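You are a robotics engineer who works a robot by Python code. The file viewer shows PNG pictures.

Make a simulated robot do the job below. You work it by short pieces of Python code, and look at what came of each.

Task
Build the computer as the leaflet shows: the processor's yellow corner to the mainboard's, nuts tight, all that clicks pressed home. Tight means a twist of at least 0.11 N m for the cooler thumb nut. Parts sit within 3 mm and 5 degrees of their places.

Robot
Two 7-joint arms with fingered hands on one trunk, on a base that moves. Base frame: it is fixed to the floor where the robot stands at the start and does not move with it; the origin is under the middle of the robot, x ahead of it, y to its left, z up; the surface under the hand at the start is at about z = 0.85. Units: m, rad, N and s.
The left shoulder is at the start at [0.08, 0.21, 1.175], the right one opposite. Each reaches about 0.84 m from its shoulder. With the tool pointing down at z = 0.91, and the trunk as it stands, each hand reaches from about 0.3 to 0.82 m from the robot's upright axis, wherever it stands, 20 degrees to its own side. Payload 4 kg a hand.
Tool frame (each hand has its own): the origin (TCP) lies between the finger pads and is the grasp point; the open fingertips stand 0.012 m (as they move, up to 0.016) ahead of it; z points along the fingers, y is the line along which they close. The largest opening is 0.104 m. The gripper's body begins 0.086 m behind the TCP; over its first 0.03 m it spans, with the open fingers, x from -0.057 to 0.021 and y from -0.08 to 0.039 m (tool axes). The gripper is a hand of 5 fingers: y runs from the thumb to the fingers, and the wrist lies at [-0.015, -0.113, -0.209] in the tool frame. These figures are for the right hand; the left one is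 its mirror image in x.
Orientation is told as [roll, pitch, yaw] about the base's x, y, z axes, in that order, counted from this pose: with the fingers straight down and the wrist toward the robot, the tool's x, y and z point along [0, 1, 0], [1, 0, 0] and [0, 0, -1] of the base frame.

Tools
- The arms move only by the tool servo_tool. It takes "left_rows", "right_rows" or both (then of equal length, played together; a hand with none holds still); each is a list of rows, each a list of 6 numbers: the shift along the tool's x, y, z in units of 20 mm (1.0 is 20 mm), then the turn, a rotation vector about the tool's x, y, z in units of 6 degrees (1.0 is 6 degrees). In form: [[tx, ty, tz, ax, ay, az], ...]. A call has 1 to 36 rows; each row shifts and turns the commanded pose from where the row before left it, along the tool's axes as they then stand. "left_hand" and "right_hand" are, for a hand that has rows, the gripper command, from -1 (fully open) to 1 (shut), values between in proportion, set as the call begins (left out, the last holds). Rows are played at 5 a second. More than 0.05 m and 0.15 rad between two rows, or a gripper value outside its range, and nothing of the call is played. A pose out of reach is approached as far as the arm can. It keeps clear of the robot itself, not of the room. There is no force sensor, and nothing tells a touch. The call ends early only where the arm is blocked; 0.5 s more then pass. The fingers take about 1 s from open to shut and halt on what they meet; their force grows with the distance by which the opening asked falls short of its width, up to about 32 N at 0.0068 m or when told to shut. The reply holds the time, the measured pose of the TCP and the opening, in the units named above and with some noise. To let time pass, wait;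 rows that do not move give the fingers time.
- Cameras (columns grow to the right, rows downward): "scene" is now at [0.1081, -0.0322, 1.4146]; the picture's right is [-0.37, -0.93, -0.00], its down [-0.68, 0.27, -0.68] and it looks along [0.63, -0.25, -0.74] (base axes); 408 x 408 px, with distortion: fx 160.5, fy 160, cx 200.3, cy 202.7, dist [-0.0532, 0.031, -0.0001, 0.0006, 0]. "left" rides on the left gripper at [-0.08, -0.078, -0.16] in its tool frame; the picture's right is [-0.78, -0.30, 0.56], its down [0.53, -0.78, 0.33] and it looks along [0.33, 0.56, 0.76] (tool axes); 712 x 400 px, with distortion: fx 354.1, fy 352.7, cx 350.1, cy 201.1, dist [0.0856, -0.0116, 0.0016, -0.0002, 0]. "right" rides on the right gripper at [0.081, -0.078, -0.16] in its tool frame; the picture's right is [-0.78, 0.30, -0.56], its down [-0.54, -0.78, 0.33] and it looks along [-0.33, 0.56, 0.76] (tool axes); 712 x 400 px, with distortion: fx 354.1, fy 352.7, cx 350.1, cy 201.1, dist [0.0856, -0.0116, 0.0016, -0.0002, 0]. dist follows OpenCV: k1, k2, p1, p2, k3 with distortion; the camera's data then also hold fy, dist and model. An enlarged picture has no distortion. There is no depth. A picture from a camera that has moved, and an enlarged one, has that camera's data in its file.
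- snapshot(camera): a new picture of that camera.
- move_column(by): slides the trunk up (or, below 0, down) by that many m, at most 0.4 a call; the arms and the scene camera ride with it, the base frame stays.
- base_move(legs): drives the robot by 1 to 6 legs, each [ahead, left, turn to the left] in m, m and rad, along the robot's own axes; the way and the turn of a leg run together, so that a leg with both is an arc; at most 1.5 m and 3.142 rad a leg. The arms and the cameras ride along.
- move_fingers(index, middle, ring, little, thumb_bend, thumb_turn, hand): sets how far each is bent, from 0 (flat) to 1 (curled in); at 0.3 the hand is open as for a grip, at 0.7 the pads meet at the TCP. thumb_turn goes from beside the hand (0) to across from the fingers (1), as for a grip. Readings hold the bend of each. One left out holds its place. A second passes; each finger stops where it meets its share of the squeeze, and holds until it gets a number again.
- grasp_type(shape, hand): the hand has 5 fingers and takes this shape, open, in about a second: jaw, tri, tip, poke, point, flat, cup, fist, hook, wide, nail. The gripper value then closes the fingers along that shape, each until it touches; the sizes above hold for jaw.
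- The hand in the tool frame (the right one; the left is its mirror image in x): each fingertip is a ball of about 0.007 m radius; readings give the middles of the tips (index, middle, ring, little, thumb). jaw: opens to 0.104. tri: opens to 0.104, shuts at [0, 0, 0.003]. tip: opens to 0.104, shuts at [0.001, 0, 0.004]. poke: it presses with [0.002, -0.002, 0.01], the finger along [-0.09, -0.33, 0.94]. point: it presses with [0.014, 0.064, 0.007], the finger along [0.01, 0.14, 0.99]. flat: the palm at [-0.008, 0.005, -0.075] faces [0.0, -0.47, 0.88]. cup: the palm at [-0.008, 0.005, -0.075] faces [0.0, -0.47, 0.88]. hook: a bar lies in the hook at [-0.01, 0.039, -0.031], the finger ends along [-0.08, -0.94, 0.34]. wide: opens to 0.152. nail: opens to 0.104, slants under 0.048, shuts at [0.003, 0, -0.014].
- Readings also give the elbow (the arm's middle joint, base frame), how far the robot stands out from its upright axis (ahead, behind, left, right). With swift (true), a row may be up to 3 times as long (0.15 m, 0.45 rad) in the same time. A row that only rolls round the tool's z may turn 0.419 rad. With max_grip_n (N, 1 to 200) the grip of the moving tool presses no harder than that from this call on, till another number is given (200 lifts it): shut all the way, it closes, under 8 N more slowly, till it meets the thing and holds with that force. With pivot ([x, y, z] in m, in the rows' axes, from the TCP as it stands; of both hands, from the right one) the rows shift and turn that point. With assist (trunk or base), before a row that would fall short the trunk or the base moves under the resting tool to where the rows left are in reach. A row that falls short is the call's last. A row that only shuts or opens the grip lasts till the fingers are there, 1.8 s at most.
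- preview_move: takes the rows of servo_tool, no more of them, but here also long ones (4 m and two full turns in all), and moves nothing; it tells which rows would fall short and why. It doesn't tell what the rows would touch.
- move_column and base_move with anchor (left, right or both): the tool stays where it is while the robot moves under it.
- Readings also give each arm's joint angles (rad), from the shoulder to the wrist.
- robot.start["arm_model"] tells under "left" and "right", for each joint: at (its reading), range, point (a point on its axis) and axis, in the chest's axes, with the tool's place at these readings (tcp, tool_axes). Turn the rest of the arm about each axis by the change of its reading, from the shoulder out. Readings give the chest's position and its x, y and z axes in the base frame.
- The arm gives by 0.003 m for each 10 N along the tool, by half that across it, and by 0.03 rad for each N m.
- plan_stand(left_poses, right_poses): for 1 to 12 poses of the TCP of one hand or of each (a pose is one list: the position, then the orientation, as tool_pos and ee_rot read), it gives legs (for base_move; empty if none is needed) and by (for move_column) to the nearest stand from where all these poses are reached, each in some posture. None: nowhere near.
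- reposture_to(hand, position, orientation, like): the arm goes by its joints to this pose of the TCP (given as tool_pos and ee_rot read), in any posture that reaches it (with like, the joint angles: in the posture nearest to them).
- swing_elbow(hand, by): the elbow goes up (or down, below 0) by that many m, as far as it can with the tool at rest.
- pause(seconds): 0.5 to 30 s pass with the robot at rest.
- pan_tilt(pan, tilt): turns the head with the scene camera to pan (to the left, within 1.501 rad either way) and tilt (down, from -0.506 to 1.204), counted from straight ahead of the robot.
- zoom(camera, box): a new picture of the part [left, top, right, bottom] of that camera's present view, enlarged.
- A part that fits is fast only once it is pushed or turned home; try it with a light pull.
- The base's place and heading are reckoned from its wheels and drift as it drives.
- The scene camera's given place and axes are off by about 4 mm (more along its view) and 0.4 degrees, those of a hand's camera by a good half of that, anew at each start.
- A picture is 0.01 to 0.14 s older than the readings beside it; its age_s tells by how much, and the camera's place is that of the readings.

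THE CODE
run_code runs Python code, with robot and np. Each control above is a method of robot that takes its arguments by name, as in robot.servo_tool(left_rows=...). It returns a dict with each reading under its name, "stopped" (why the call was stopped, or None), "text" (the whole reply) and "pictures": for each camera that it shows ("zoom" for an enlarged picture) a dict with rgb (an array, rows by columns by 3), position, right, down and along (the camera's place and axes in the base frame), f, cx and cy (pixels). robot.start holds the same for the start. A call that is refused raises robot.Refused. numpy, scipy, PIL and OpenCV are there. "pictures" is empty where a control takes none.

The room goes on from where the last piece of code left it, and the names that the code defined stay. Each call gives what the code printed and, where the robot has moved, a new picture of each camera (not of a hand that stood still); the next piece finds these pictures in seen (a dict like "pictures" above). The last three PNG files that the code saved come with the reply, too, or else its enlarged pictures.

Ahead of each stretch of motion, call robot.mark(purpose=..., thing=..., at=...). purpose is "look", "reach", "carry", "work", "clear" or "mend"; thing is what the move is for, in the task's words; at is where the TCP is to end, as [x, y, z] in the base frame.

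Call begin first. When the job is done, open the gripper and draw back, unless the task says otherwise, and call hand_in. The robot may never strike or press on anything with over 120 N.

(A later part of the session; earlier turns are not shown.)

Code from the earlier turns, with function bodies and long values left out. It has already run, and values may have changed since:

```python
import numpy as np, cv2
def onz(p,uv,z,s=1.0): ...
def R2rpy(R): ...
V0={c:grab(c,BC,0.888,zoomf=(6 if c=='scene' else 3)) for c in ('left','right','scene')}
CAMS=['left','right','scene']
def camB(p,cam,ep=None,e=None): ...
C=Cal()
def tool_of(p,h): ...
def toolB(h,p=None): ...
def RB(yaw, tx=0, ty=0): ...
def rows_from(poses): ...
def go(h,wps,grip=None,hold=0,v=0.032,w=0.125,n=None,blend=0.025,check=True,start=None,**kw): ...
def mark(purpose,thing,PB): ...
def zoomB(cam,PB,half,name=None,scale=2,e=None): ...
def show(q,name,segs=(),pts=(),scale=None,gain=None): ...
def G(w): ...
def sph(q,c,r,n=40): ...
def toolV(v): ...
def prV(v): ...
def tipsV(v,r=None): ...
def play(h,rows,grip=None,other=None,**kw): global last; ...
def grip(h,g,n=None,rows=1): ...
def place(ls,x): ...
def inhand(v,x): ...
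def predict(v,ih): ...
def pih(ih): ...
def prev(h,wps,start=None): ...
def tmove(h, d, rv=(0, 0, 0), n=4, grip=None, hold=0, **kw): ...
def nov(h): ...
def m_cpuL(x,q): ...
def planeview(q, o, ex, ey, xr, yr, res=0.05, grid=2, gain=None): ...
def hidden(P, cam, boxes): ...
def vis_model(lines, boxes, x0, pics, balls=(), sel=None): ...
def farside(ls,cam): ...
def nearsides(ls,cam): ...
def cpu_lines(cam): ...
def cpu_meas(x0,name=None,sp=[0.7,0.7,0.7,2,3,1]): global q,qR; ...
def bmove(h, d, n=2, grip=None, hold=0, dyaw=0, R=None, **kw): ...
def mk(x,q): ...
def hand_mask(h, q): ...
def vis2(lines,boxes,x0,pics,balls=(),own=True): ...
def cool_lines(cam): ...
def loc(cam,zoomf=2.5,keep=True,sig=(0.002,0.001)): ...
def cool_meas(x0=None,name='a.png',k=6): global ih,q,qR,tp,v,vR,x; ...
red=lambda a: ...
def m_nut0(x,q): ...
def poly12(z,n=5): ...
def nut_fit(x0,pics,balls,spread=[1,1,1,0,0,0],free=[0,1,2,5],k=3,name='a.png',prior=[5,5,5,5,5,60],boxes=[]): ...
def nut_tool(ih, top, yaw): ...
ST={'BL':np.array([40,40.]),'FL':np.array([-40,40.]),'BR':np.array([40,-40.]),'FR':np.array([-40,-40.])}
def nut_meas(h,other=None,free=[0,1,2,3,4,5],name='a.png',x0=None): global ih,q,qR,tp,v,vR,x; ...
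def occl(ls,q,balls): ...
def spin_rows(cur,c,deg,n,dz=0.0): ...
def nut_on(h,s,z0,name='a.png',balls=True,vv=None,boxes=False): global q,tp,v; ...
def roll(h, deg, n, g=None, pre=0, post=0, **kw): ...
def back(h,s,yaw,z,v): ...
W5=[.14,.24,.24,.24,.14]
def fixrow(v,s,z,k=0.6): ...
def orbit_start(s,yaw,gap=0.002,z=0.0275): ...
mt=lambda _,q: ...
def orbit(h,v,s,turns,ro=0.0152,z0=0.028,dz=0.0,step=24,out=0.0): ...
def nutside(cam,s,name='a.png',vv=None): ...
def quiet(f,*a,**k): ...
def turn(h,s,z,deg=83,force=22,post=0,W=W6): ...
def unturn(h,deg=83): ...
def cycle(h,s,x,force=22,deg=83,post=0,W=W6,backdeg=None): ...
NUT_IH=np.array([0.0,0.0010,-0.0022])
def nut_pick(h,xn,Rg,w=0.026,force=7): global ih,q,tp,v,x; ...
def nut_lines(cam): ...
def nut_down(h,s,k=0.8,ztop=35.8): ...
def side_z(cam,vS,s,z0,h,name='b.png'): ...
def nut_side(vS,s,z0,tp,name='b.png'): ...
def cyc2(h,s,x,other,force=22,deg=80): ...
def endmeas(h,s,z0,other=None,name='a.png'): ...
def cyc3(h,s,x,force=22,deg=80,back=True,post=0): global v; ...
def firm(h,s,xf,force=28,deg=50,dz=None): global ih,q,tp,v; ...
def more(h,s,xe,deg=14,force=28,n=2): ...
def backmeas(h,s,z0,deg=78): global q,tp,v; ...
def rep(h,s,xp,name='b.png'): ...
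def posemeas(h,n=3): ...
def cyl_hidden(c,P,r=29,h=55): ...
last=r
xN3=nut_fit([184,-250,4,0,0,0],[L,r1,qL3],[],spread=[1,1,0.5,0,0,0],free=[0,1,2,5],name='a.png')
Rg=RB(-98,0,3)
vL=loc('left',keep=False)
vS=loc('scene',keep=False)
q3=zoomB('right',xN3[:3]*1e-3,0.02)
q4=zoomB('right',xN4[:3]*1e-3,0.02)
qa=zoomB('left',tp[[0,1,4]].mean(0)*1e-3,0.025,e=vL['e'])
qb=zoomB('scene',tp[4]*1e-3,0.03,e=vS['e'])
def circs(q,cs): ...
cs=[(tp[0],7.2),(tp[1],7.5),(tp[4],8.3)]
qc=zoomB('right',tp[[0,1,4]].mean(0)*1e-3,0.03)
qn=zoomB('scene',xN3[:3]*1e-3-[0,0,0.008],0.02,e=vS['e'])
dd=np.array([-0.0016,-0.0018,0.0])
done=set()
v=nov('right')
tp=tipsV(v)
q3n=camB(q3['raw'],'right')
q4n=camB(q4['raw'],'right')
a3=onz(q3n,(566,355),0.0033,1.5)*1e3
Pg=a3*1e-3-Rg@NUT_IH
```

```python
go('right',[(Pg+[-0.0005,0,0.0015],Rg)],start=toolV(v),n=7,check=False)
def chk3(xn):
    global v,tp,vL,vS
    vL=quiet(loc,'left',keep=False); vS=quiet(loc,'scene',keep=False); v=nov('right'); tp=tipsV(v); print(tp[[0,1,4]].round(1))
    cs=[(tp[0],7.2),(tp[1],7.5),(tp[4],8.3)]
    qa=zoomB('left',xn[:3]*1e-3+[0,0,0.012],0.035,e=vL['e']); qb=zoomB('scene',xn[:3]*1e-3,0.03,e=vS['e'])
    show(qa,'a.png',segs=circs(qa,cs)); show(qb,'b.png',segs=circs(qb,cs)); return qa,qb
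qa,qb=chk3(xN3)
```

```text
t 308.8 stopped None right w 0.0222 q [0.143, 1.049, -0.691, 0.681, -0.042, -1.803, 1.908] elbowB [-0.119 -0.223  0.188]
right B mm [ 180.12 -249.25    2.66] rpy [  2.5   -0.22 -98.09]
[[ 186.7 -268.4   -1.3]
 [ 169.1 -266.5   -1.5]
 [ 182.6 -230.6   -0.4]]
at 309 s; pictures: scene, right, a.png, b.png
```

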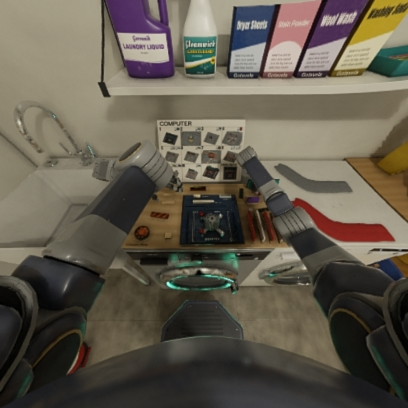

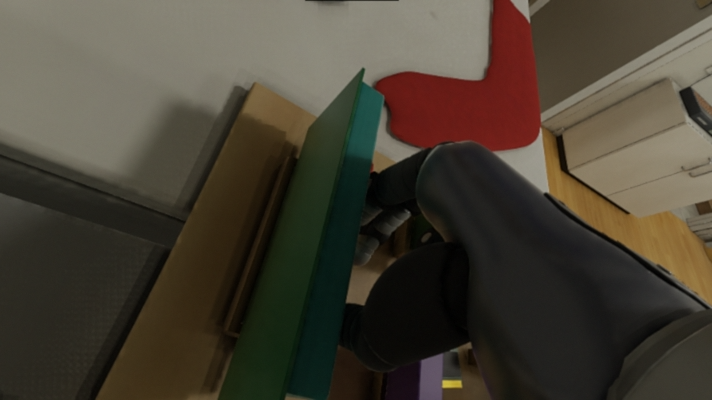

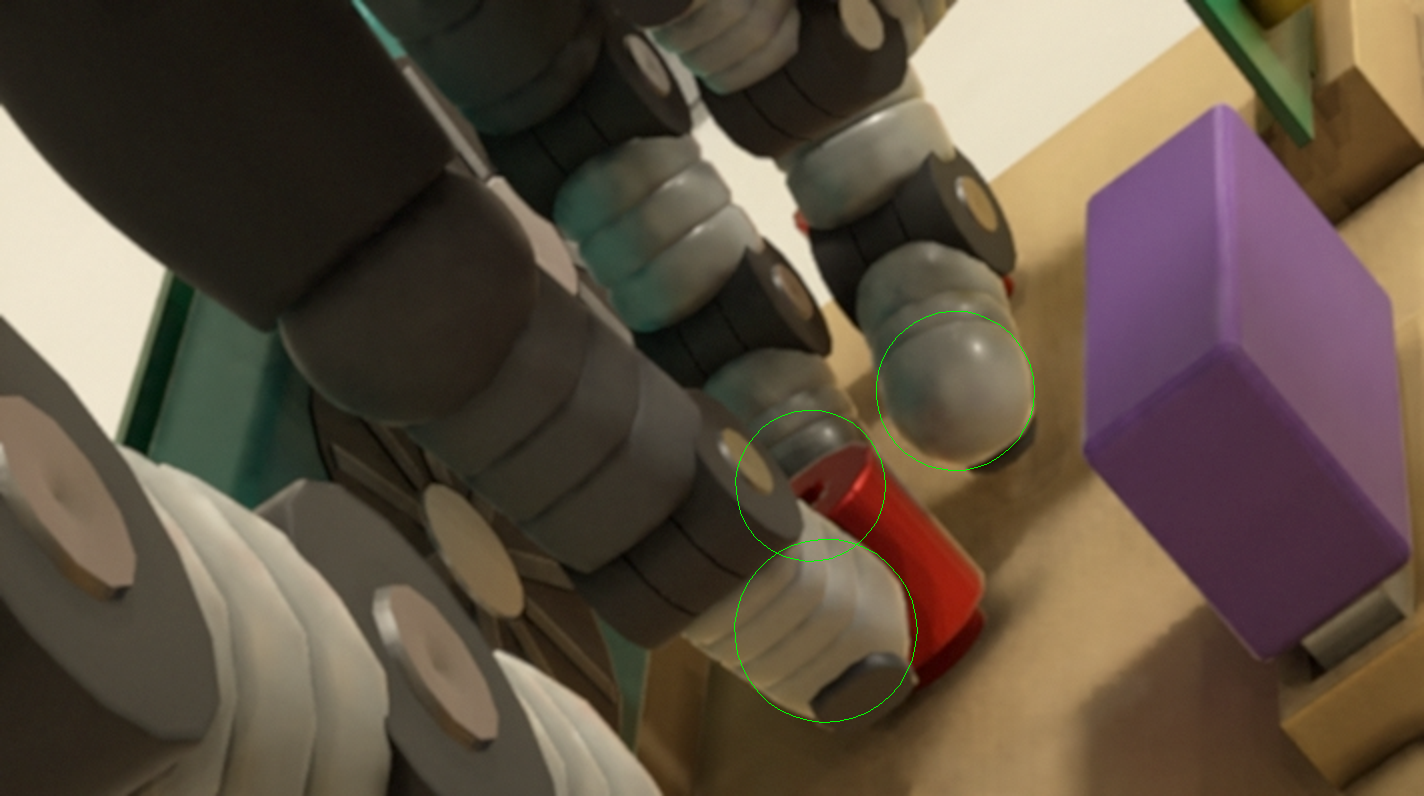

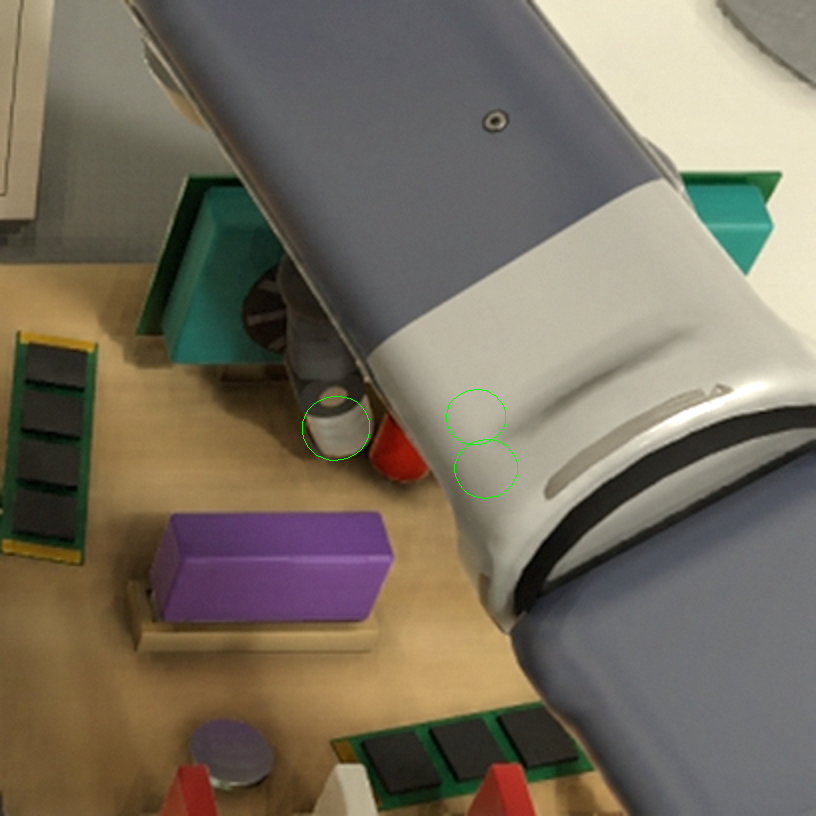

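```python
tmove('right',[1.7,-0.3,0.8],n=1)
qa,qb=chk3(xN3)
```

```text
t 309.2 stopped None right w 0.0222 q [0.14, 1.056, -0.689, 0.667, -0.04, -1.798, 1.908] elbowB [-0.115 -0.225  0.189]
right B mm [ 181.37 -248.04    3.25] rpy [  2.57  -0.28 -98.15]
[[ 187.9 -267.2   -0.6]
 [ 170.3 -265.3   -0.9]
 [ 183.9 -229.4    0.2]]
at 309 s; pictures: scene, a.png, b.png
```

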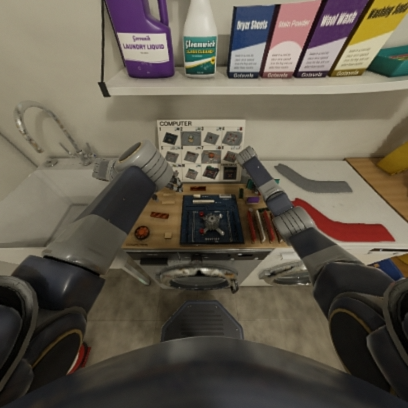

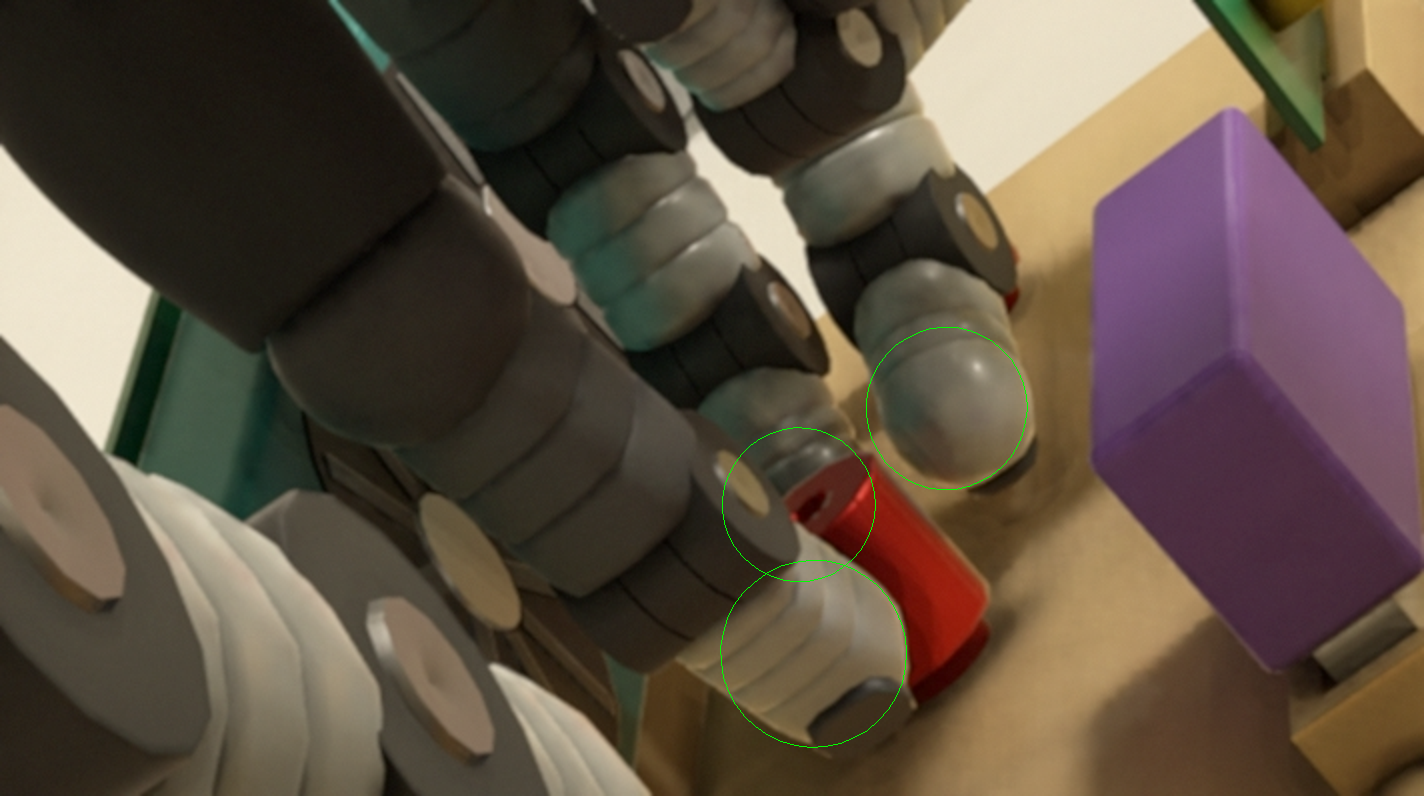

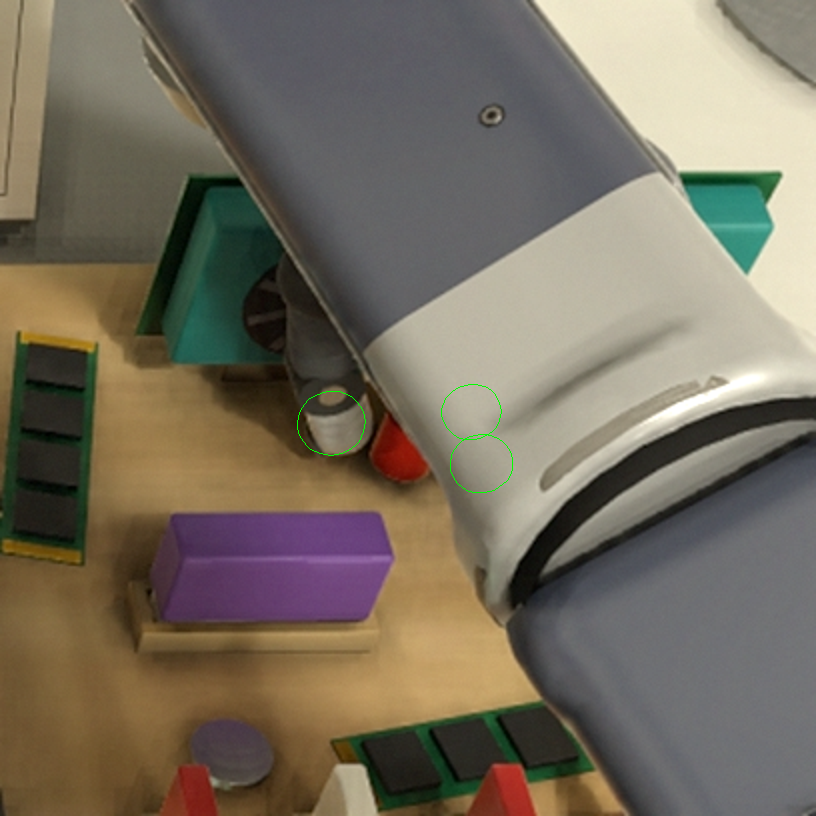

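```python
r=grip('right',1.0,6); print(r['right_fingertips'])
qa,qb=chk3(xN3)
```

```text
t 310.7 stopped None right w 0.0065 q [0.14, 1.056, -0.689, 0.668, -0.04, -1.798, 1.908] elbowB [-0.115 -0.225  0.189]
right B mm [ 181.45 -247.86    3.28] rpy [  2.61  -0.26 -98.12]
   tips [0.0089, 0.0093, 0.0043] [-0.0088, 0.0087, 0.0042] [0.0, -0.0128, 0.003]
[[0.0089, 0.0093, 0.0043], [-0.0088, 0.0087, 0.0042], [-0.0246, -0.007, -0.0599], [-0.0361, -0.0078, -0.0673], [0.0, -0.0128, 0.003]]
[[ 189.1 -258.4   -0.6]
 [ 171.7 -255.3   -1.3]
 [ 183.4 -235.2    0.2]]
at 311 s; pictures: scene, right, a.png, b.png
```

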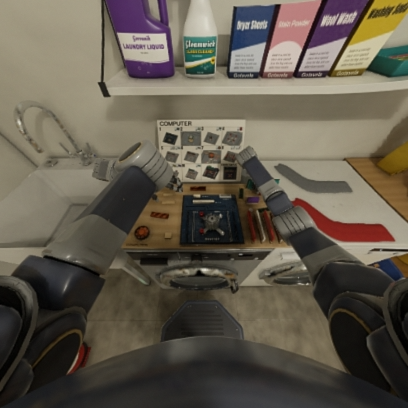

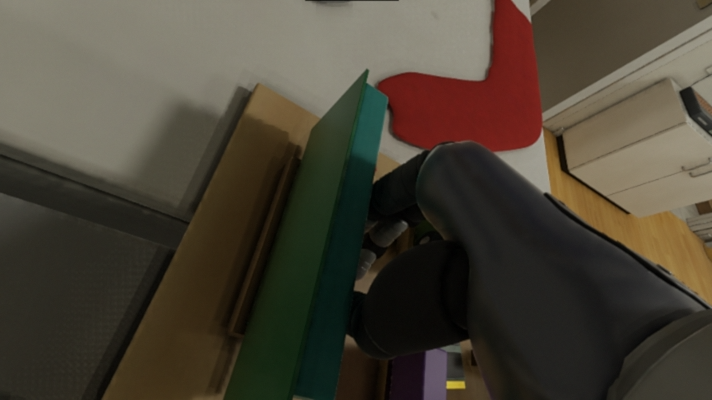

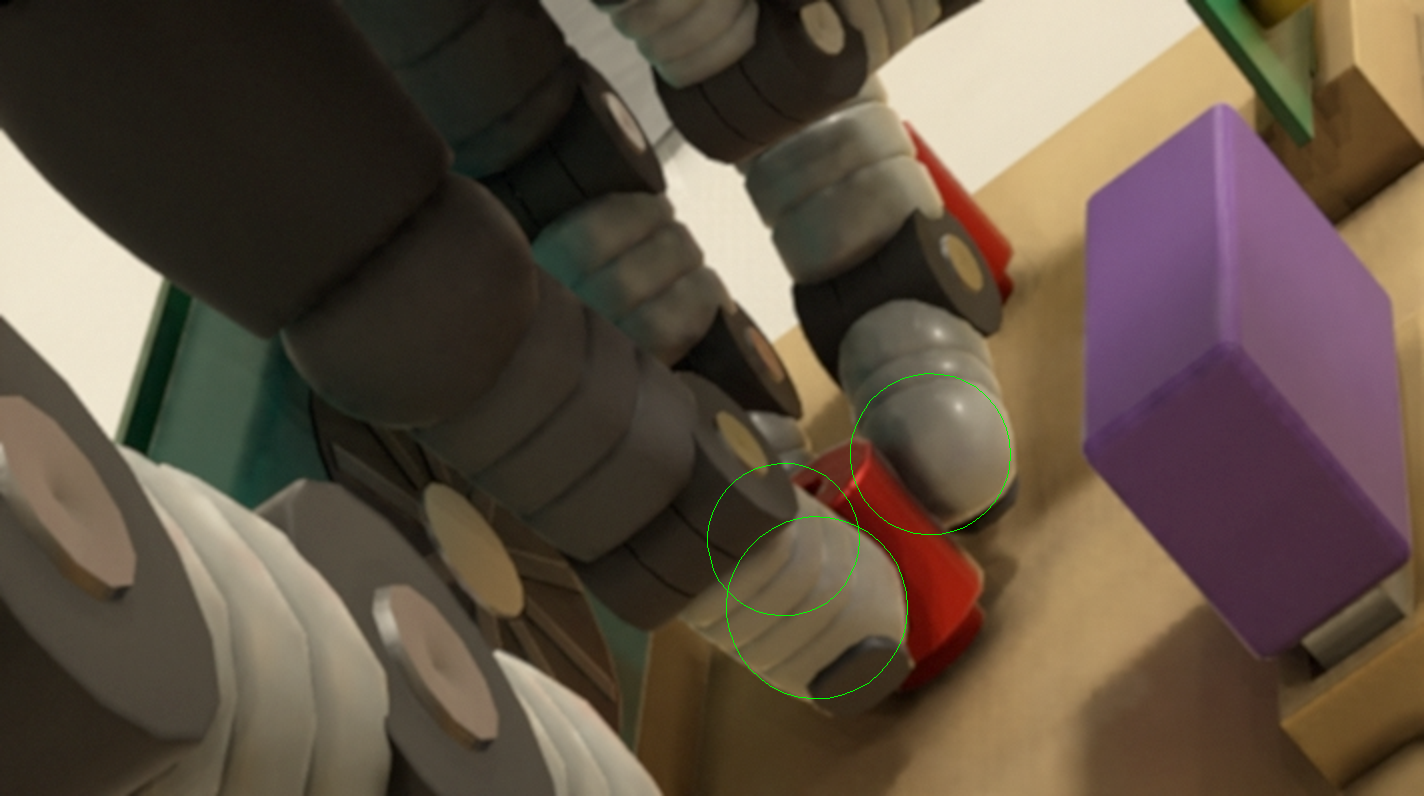

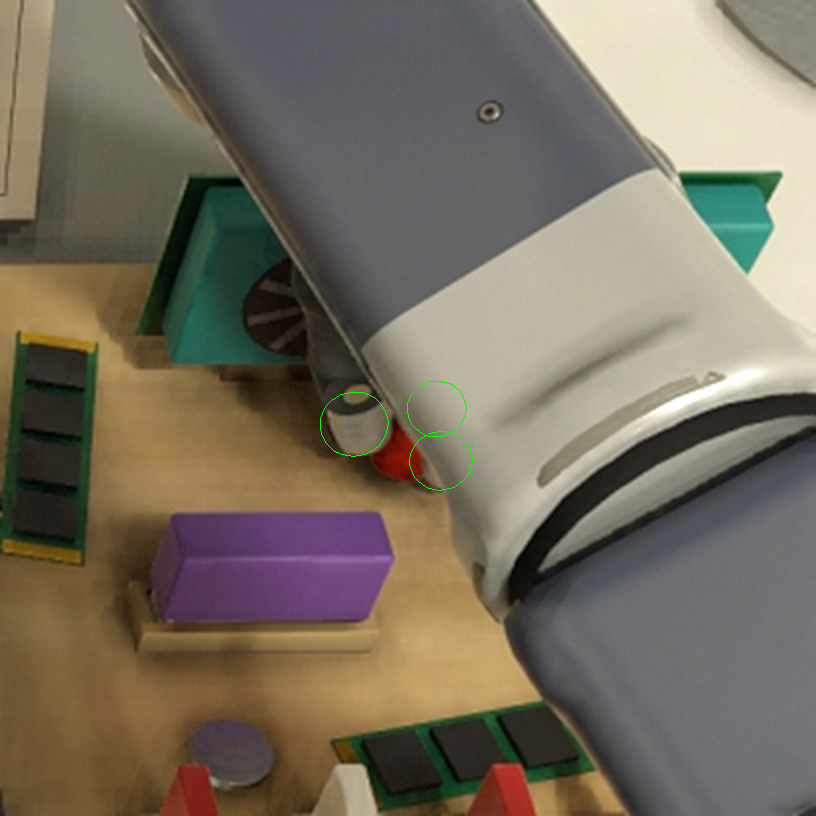

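```python
s=ST['FR']; print(s)
v=nov('right'); P,R=toolV(v); ih=(np.array([0.0,0.0008,-0.0012]),R.T@np.eye(3))
Ph,Rh=nut_tool(ih,[*s,52],-14)
mark('carry','cooler thumb nut',[s[0]*1e-3,s[1]*1e-3,0.035])
go('right',[(P+[-0.003,0,0.055],R),(np.array([0.120,-0.200,0.082]),RB(-80)),(Ph+[-0.004,-0.012,0.03],Rh),(Ph,Rh)],start=(P,R),v=0.03,blend=0.02)
v=loc('right'); x=predict(v,ih); x[5]=0
nut_meas('right','left',x0=x)
```

```text
[-40. -40.]
t 314.9 stopped None right w 0.0071 q [-0.213, 0.176, -0.4, 2.114, -0.389, -1.772, 0.7] elbowB [-0.331 -0.175  0.05 ]
right B mm [-40.65 -40.16  48.87] rpy [  3.04  -0.38 -13.8 ]
right pads 32 rms 0.83 e [-8.69  2.74  3.35  0.46 -3.09  1.58]
right pads 32 rms 0.81 e [-8.73  2.78  3.33  0.45 -3.1   1.57]
right by pads: B mm [-38.71 -40.94  48.89] rpy [  2.88  -0.12 -14.26]
left pads 21 rms 0.88 e [ 5.17  4.98  4.24 -3.06  2.7  -0.16]
nut [-38.45 -40.17  51.97   2.04   0.44  10.93] sd [0.01 0.02 0.02 0.12 0.12 0.74] inl 139
in hand mm [ 0.97  0.08 -3.03] rot [-0.52  1.77 25.14]
at 315 s; pictures: scene, right, a.png
```

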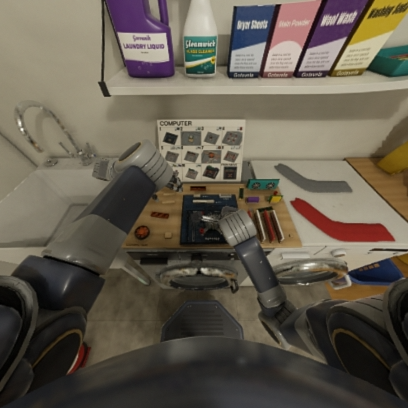

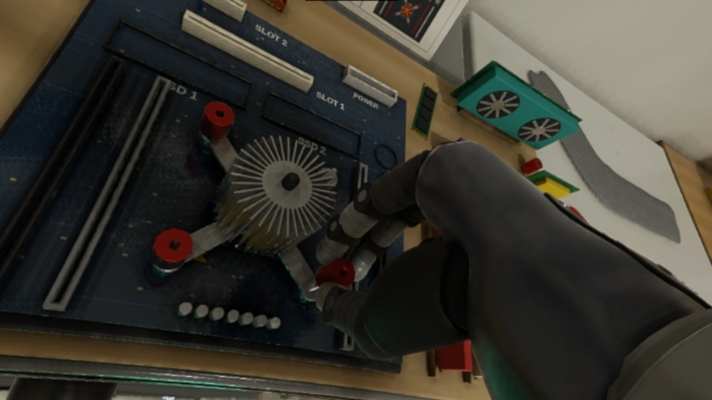

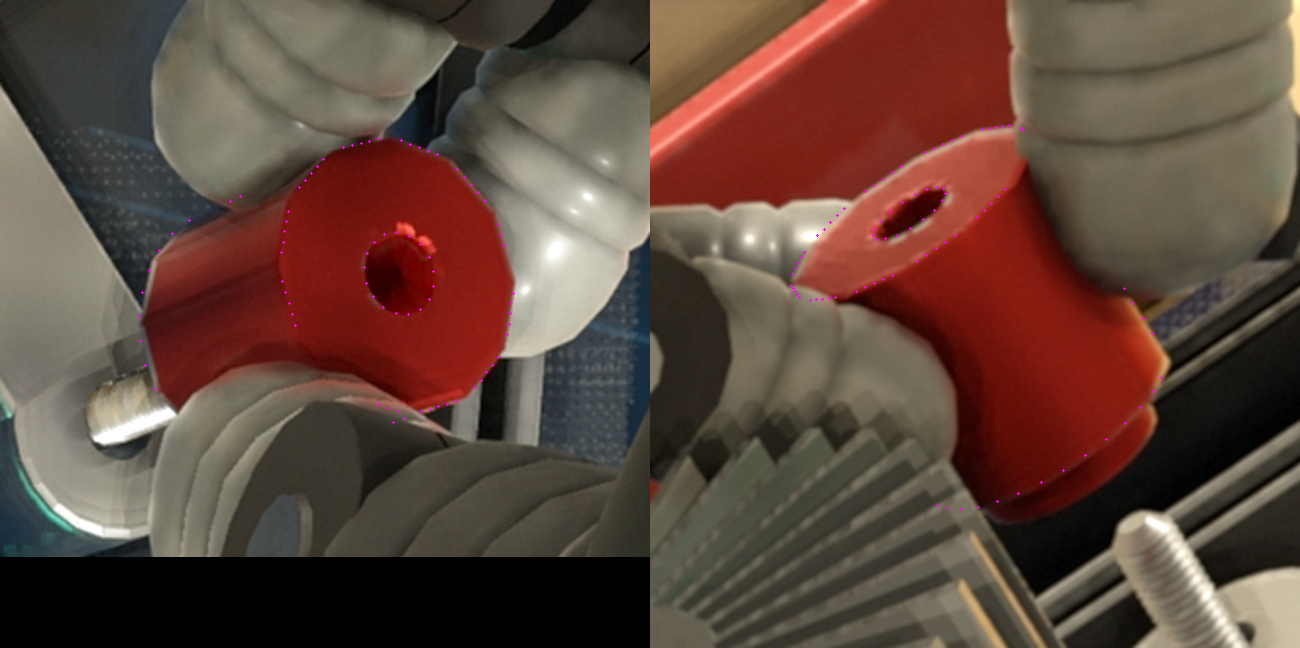

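```python
Ph,Rh=nut_tool(ih,[s[0]+0.25,s[1],46.6],-14)
go('right',[(Ph,Rh)],start=toolV(v),n=3,check=False)
nut_meas('right','left'); print('mouth',place([np.array([[0,0,-20.]])],x)[0])
```

```text
t 316.3 stopped None right w 0.0071 q [-0.223, 0.154, -0.417, 2.103, -0.44, -1.749, 0.705] elbowB [-0.334 -0.173  0.049]
right B mm [-41.   -40.14  45.03] rpy [  1.25  -1.6  -13.68]
right pads 33 rms 0.85 e [-3.56  3.89  8.31  0.66 -1.23  2.41]
right by pads: B mm [-39.28 -41.85  44.12] rpy [  1.3   -1.71 -14.23]
left pads 22 rms 1.06 e [ 5.38  5.05  4.2  -3.04  2.53 -0.15]
nut [-39.04 -41.06  47.01  -0.39   0.09  38.92] sd [0.02 0.02 0.02 0.12 0.1  0.7 ] inl 146
in hand mm [ 0.89  0.12 -2.87] rot [ 0.19  2.15 53.14]
mouth [[-38.9826 -41.1872  27.0111]]
at 316 s; pictures: scene, right, a.png
```

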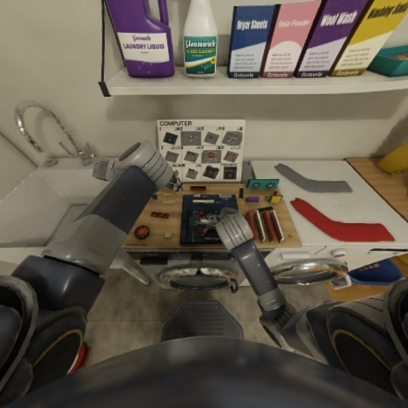

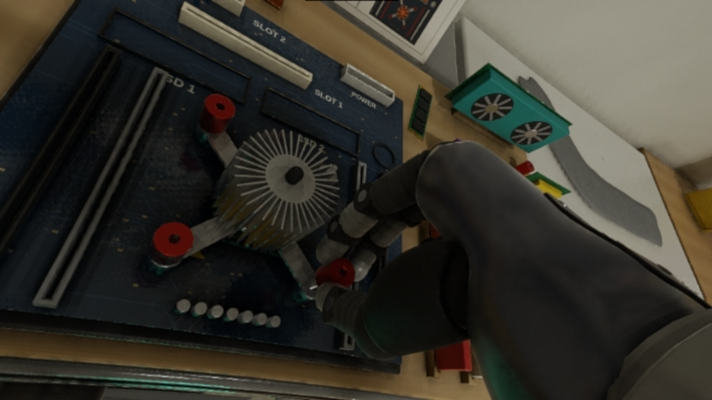

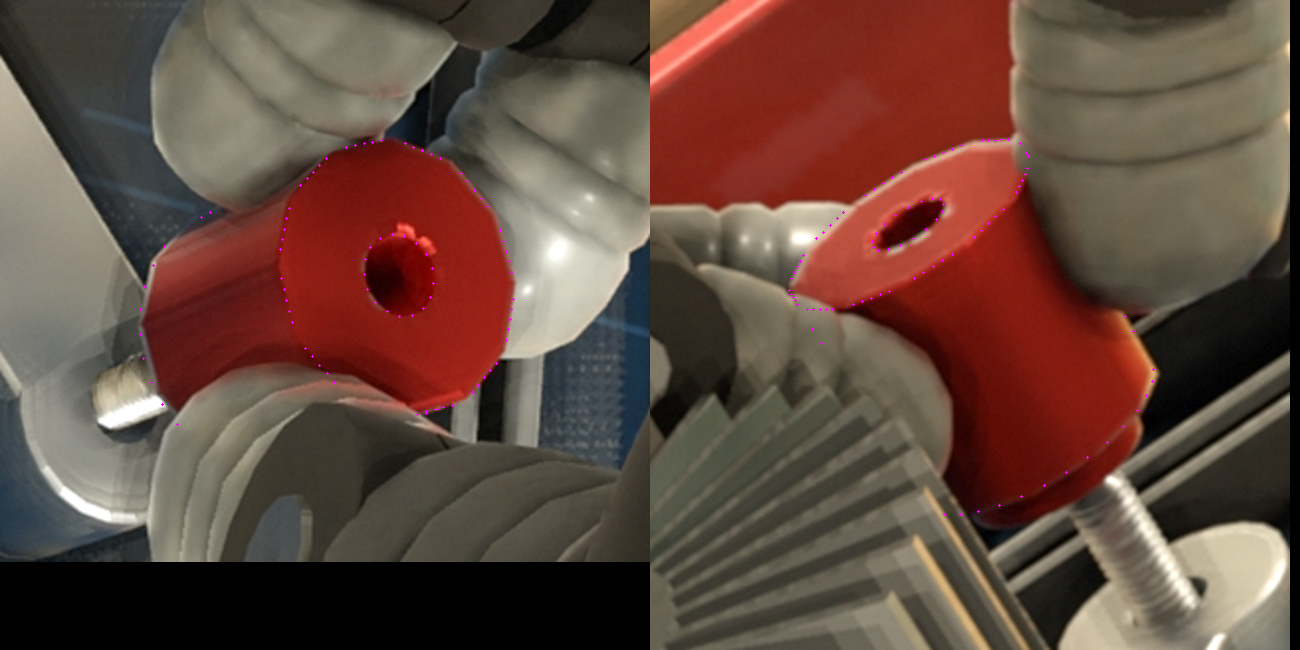

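```python
bmove('right',[-0.9,1.05,-0.8],n=1,R=toolV(v)[1])
nut_meas('right','left'); m=place([np.array([[0,0,-20.]])],x)[0][0]; print('mouth',m)
if np.linalg.norm(m[:2]-s)<0.9:
    nut_down('right',s)
```

```text
t 316.7 stopped None right w 0.0071 q [-0.227, 0.154, -0.419, 2.1, -0.44, -1.749, 0.709] elbowB [-0.334 -0.174  0.047]
right B mm [-42.08 -39.93  42.53] rpy [  1.29  -1.64 -13.7 ]
right pads 31 rms 0.86 e [-5.22  4.08  7.5   0.95 -2.99  1.87]
right by pads: B mm [-39.37 -41.2   42.8 ] rpy [  1.28  -1.67 -14.27]
left pads 20 rms 0.95 e [ 5.33  5.32  4.17 -3.11  2.51 -0.22]
nut [-39.24 -40.16  46.17  -0.44   0.19  69.46] sd [0.02 0.02 0.02 0.13 0.1  0.73] inl 151
in hand mm [ 1.12 -0.03 -3.35] rot [ 1.08  1.65 83.74]
mouth [-39.1202 -40.2767  26.1719]
at 317 s; pictures: scene, a.png
```

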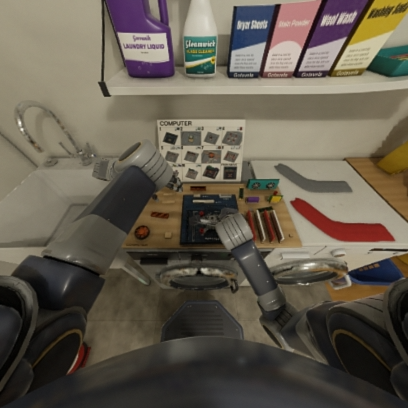

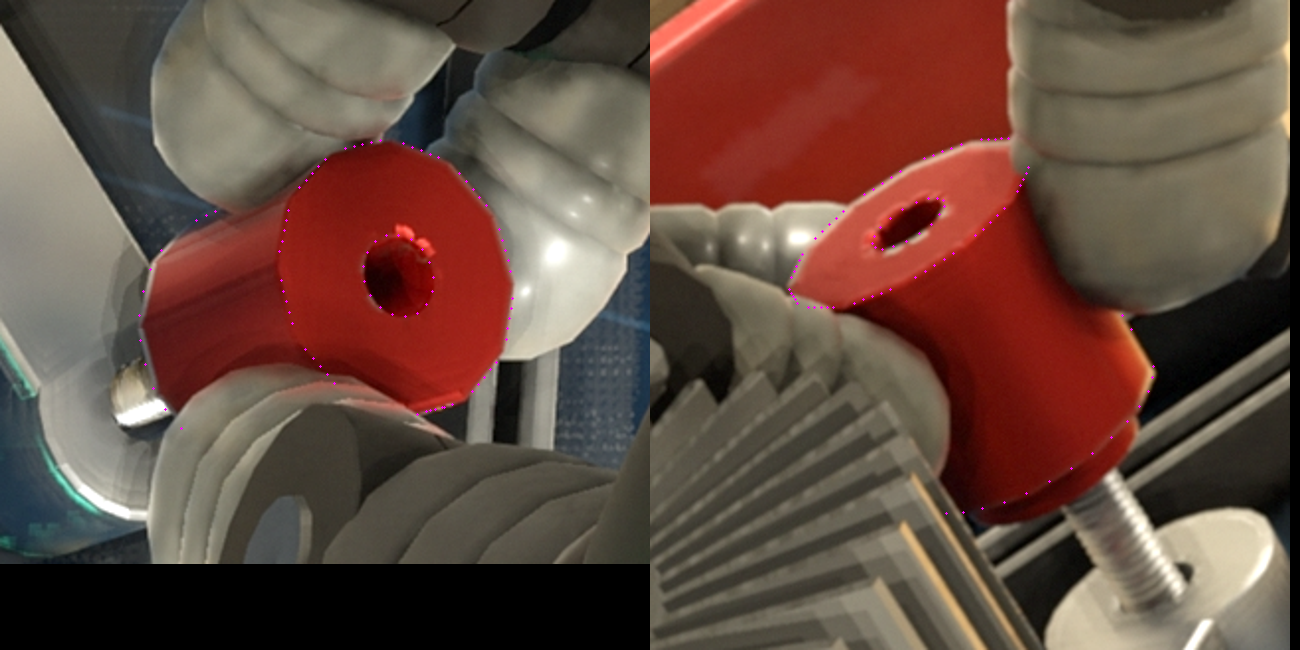

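```python
nut_down('right',s,k=0.9)
_=nutside('left',s,'b.png')
```

```text
t 318.0 stopped None right w 0.0051 q [-0.222, 0.12, -0.419, 2.091, -0.449, -1.707, 0.717] elbowB [-0.345 -0.175  0.048]
right B mm [-41.97 -40.15  34.62] rpy [  1.46  -1.72 -13.75]
right pads 31 rms 0.93 e [-5.73  5.49  5.45 -0.57 -2.01  1.83]
right by pads: B mm [-40.33 -40.78  33.88] rpy [  1.31  -1.72 -14.28]
nut [-39.49 -40.81  35.4   -0.4    0.36  97.  ] sd [0.09 0.14 0.24 0.31 0.2  0.82] inl 80
in hand mm [ 0.21  0.87 -1.49] rot [  1.68   0.95 111.28]
mouth [[-39.3324 -40.9195  15.4038]]
left pads 21 rms 0.88 e [ 5.25  5.34  4.02 -3.14  2.72  0.  ]
at 318 s; pictures: scene, right, a.png, b.png
```

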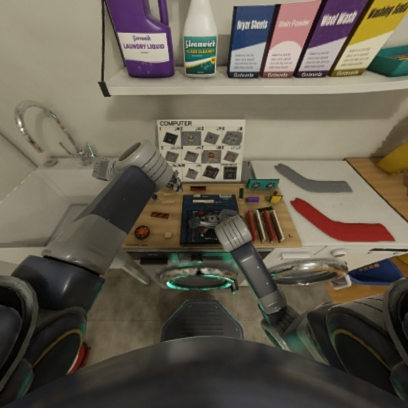

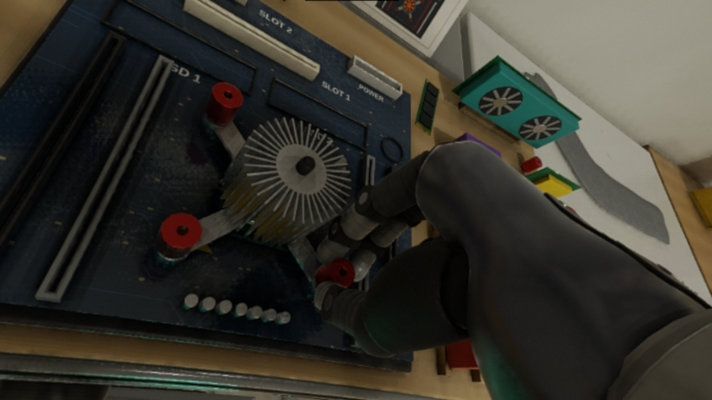

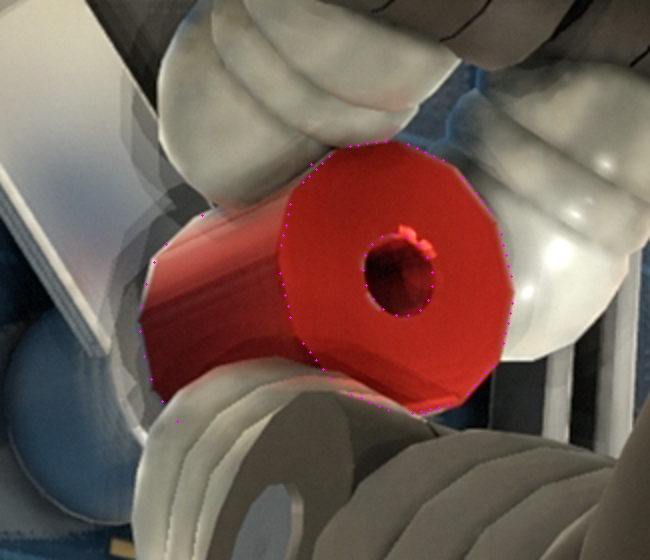

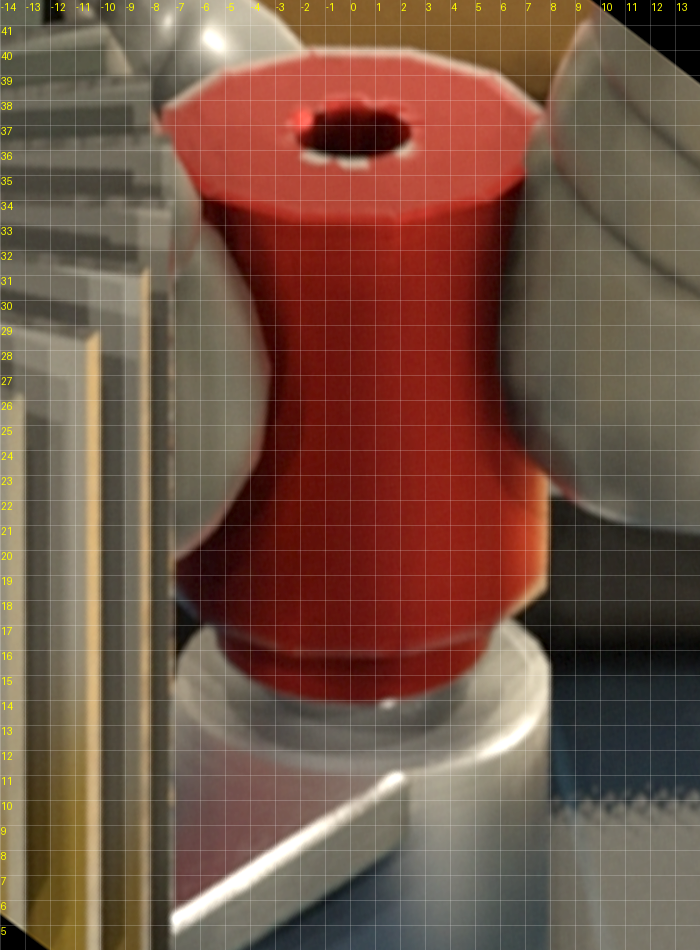

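```python
mark('work','cooler thumb nut',[s[0]*1e-3,s[1]*1e-3,0.0325])
print(prev('right',[(toolB('right')[0],RB(-93))])[:300])
play('right',spin_rows(toolV(v),s,-78,8,-0.2),1.0,max_grip_n=10)
v=loc('right'); prV(v); P,R=toolV(v)
mid=RB(np.degrees(R2rpy(R)[2])+6); Pm=np.array([*s,33.8])*1e-3-mid@np.array([0,0.001,0])
rows=[[0.0]*6]+rows_from([(P,R),(Pm,mid)])+[[0,0,0,0,0,float(-73*k/6)] for k in W5]
play('right',rows,G(0.0185))
x=nut_on('right',s,36.5); prV(v)
```

```text
every row is in reach
t 320.1 stopped None right w 0.0065 q [-1.318, 0.737, 0.944, 1.517, -1.358, -2.011, 1.576] elbowB [-0.333  0.018  0.118]
right B mm [-43.7  -39.53  32.8 ] rpy [  1.29  -1.96 -91.46]
right pads 11 rms 1.84 e [ 7.14 -5.1  -9.94 -0.99  0.59 -1.51]
right by pads: B mm [-41.65 -38.96  33.14] rpy [  1.29  -1.94 -90.7 ]
t 322.7 stopped None right w 0.0189 q [-1.477, 0.236, 0.97, 2.073, -0.576, -1.63, 0.468] elbowB [-0.377 -0.114  0.056]
right B mm [-42.31 -38.98  32.08] rpy [  0.27   0.25 -12.11]
right pads 30 rms 1.19 e [-8.64  7.86 10.93  0.87 -3.41  1.56]
nut [-40.   -40.    36.69   0.     0.    20.11] sd [0.02 0.43] inl 91
  z 36.69 phase 20.1 | tool yaw -13.0 z 32.80 rel phase 3.1 | free xyz [-39.89 -40.33  36.2 ]
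right by pads: B mm [-39.9  -40.46  32.8 ] rpy [  0.12   0.19 -13.01]
at 323 s; pictures: scene, right, a.png
```

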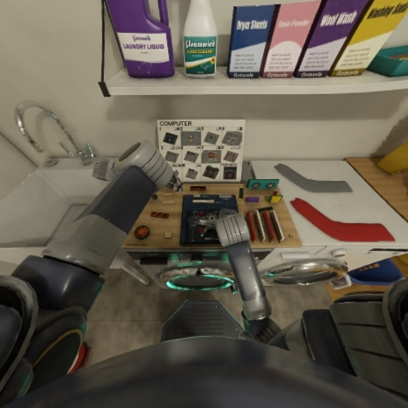

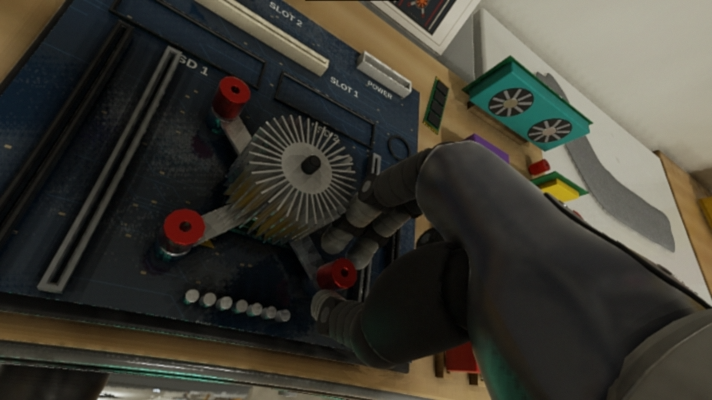

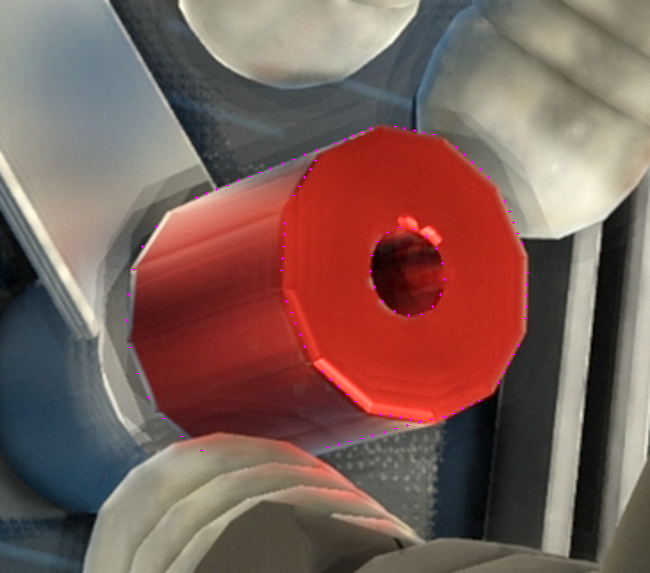

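```python
def cyc4(h,s,x,force=20,deg=80):
    r1=turn(h,s,x[2]-2.4,deg,force); ft=np.array(r1[h+'_fingertips'])[[0,1,4]]*1e3
    if r1[h+'_gripper_width']<0.004: print('SLIP',r1[h+'_gripper_width'],ft); return None
    r2=unturn(h,deg); x2=quiet(nut_on,h,s,x[2]-0.1); P,R=toolV(v)
    print('t %.1f w %.1f x'%(r2['t'],r1[h+'_gripper_width']*1e3),ft[:,0].round(1),'| back',np.round(P*1e3,1),'yaw %.1f n %d'%(np.degrees(R2rpy(R)[2]),v['n']),'| z %.2f ph %.1f dph %.1f'%(x2[2],x2[5]%30,(x2[5]-x[5]+15)%30-15))
    return x2
for i in range(4):
    x2=cyc4('right',s,x)
    if x2 is None: break
    x=x2
```

```text
t 327.2 w 5.4 x [  9.1 -10.    0.9] | back [-39.7 -39.9  35. ] yaw -13.2 n 26 | z 36.48 ph 11.8 dph -8.3
SLIP 0.0014 [[  9.9   4.    3.2]
 [ -5.7  12.7   5. ]
 [  1.2 -10.    2.4]]
at 329 s; pictures: scene, right, a.png
```

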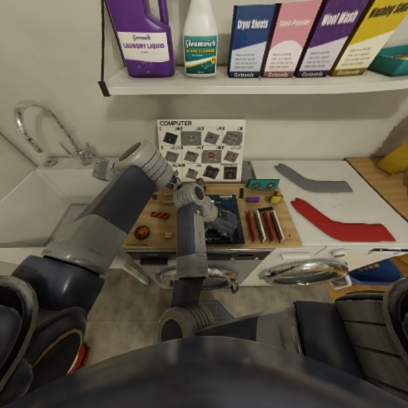

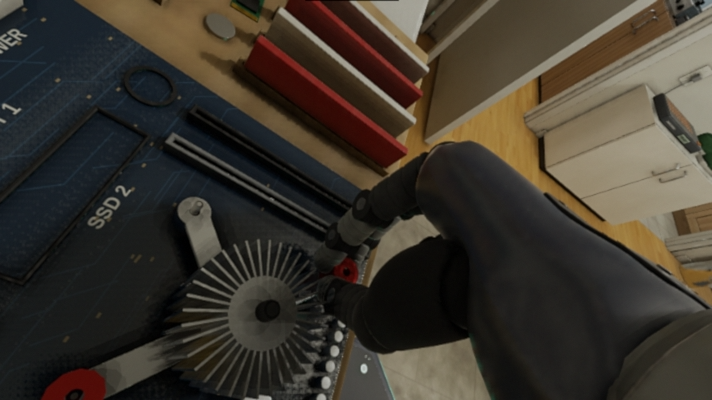

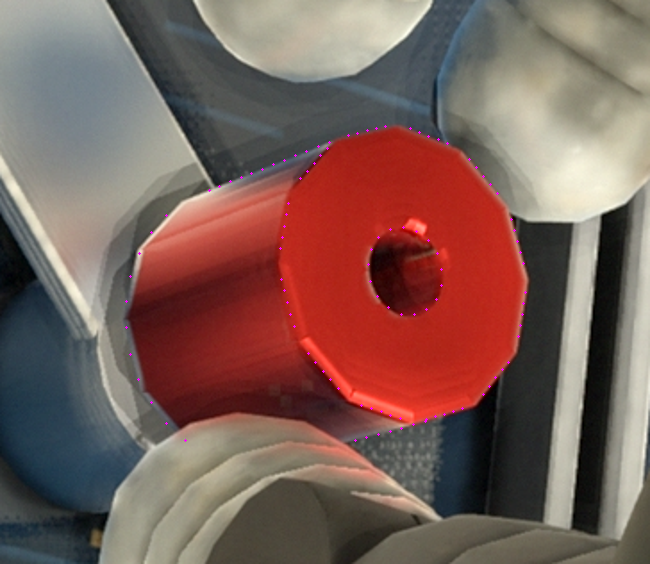

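```python
xe,ve=endmeas('right',s,36.3,name='a.png'); prV(ve); pih(inhand(ve,xe)); print(last['right_bend'])
qq=zoomB('right',np.array([*s,30])*1e-3,0.035,e=ve['e'],name='b.png')
vL=loc('left',keep=False); qq=zoomB('left',np.array([*s,35])*1e-3,0.035,e=vL['e'],name='c.png')
```

```text
right pads 11 rms 1.60 e [ 0.33  3.99 -0.36 -2.64  0.02 -0.64]
nut [-40.   -40.    36.55   0.     0.     0.05] sd [0.03 0.95] inl 27
right by pads: B mm [-39.01 -38.59  33.57] rpy [  0.24  -0.35 -92.48]
in hand mm [-0.91  1.47 -2.98] rot [ 0.36  0.22 92.53]
[0.71, 0.65, 1.0, 1.0, 0.68, 1.0]
left pads 22 rms 0.66 e [ 5.65  4.3   3.89 -3.61  3.11  0.89]
at 329 s; pictures: a.png, b.png, c.png
```

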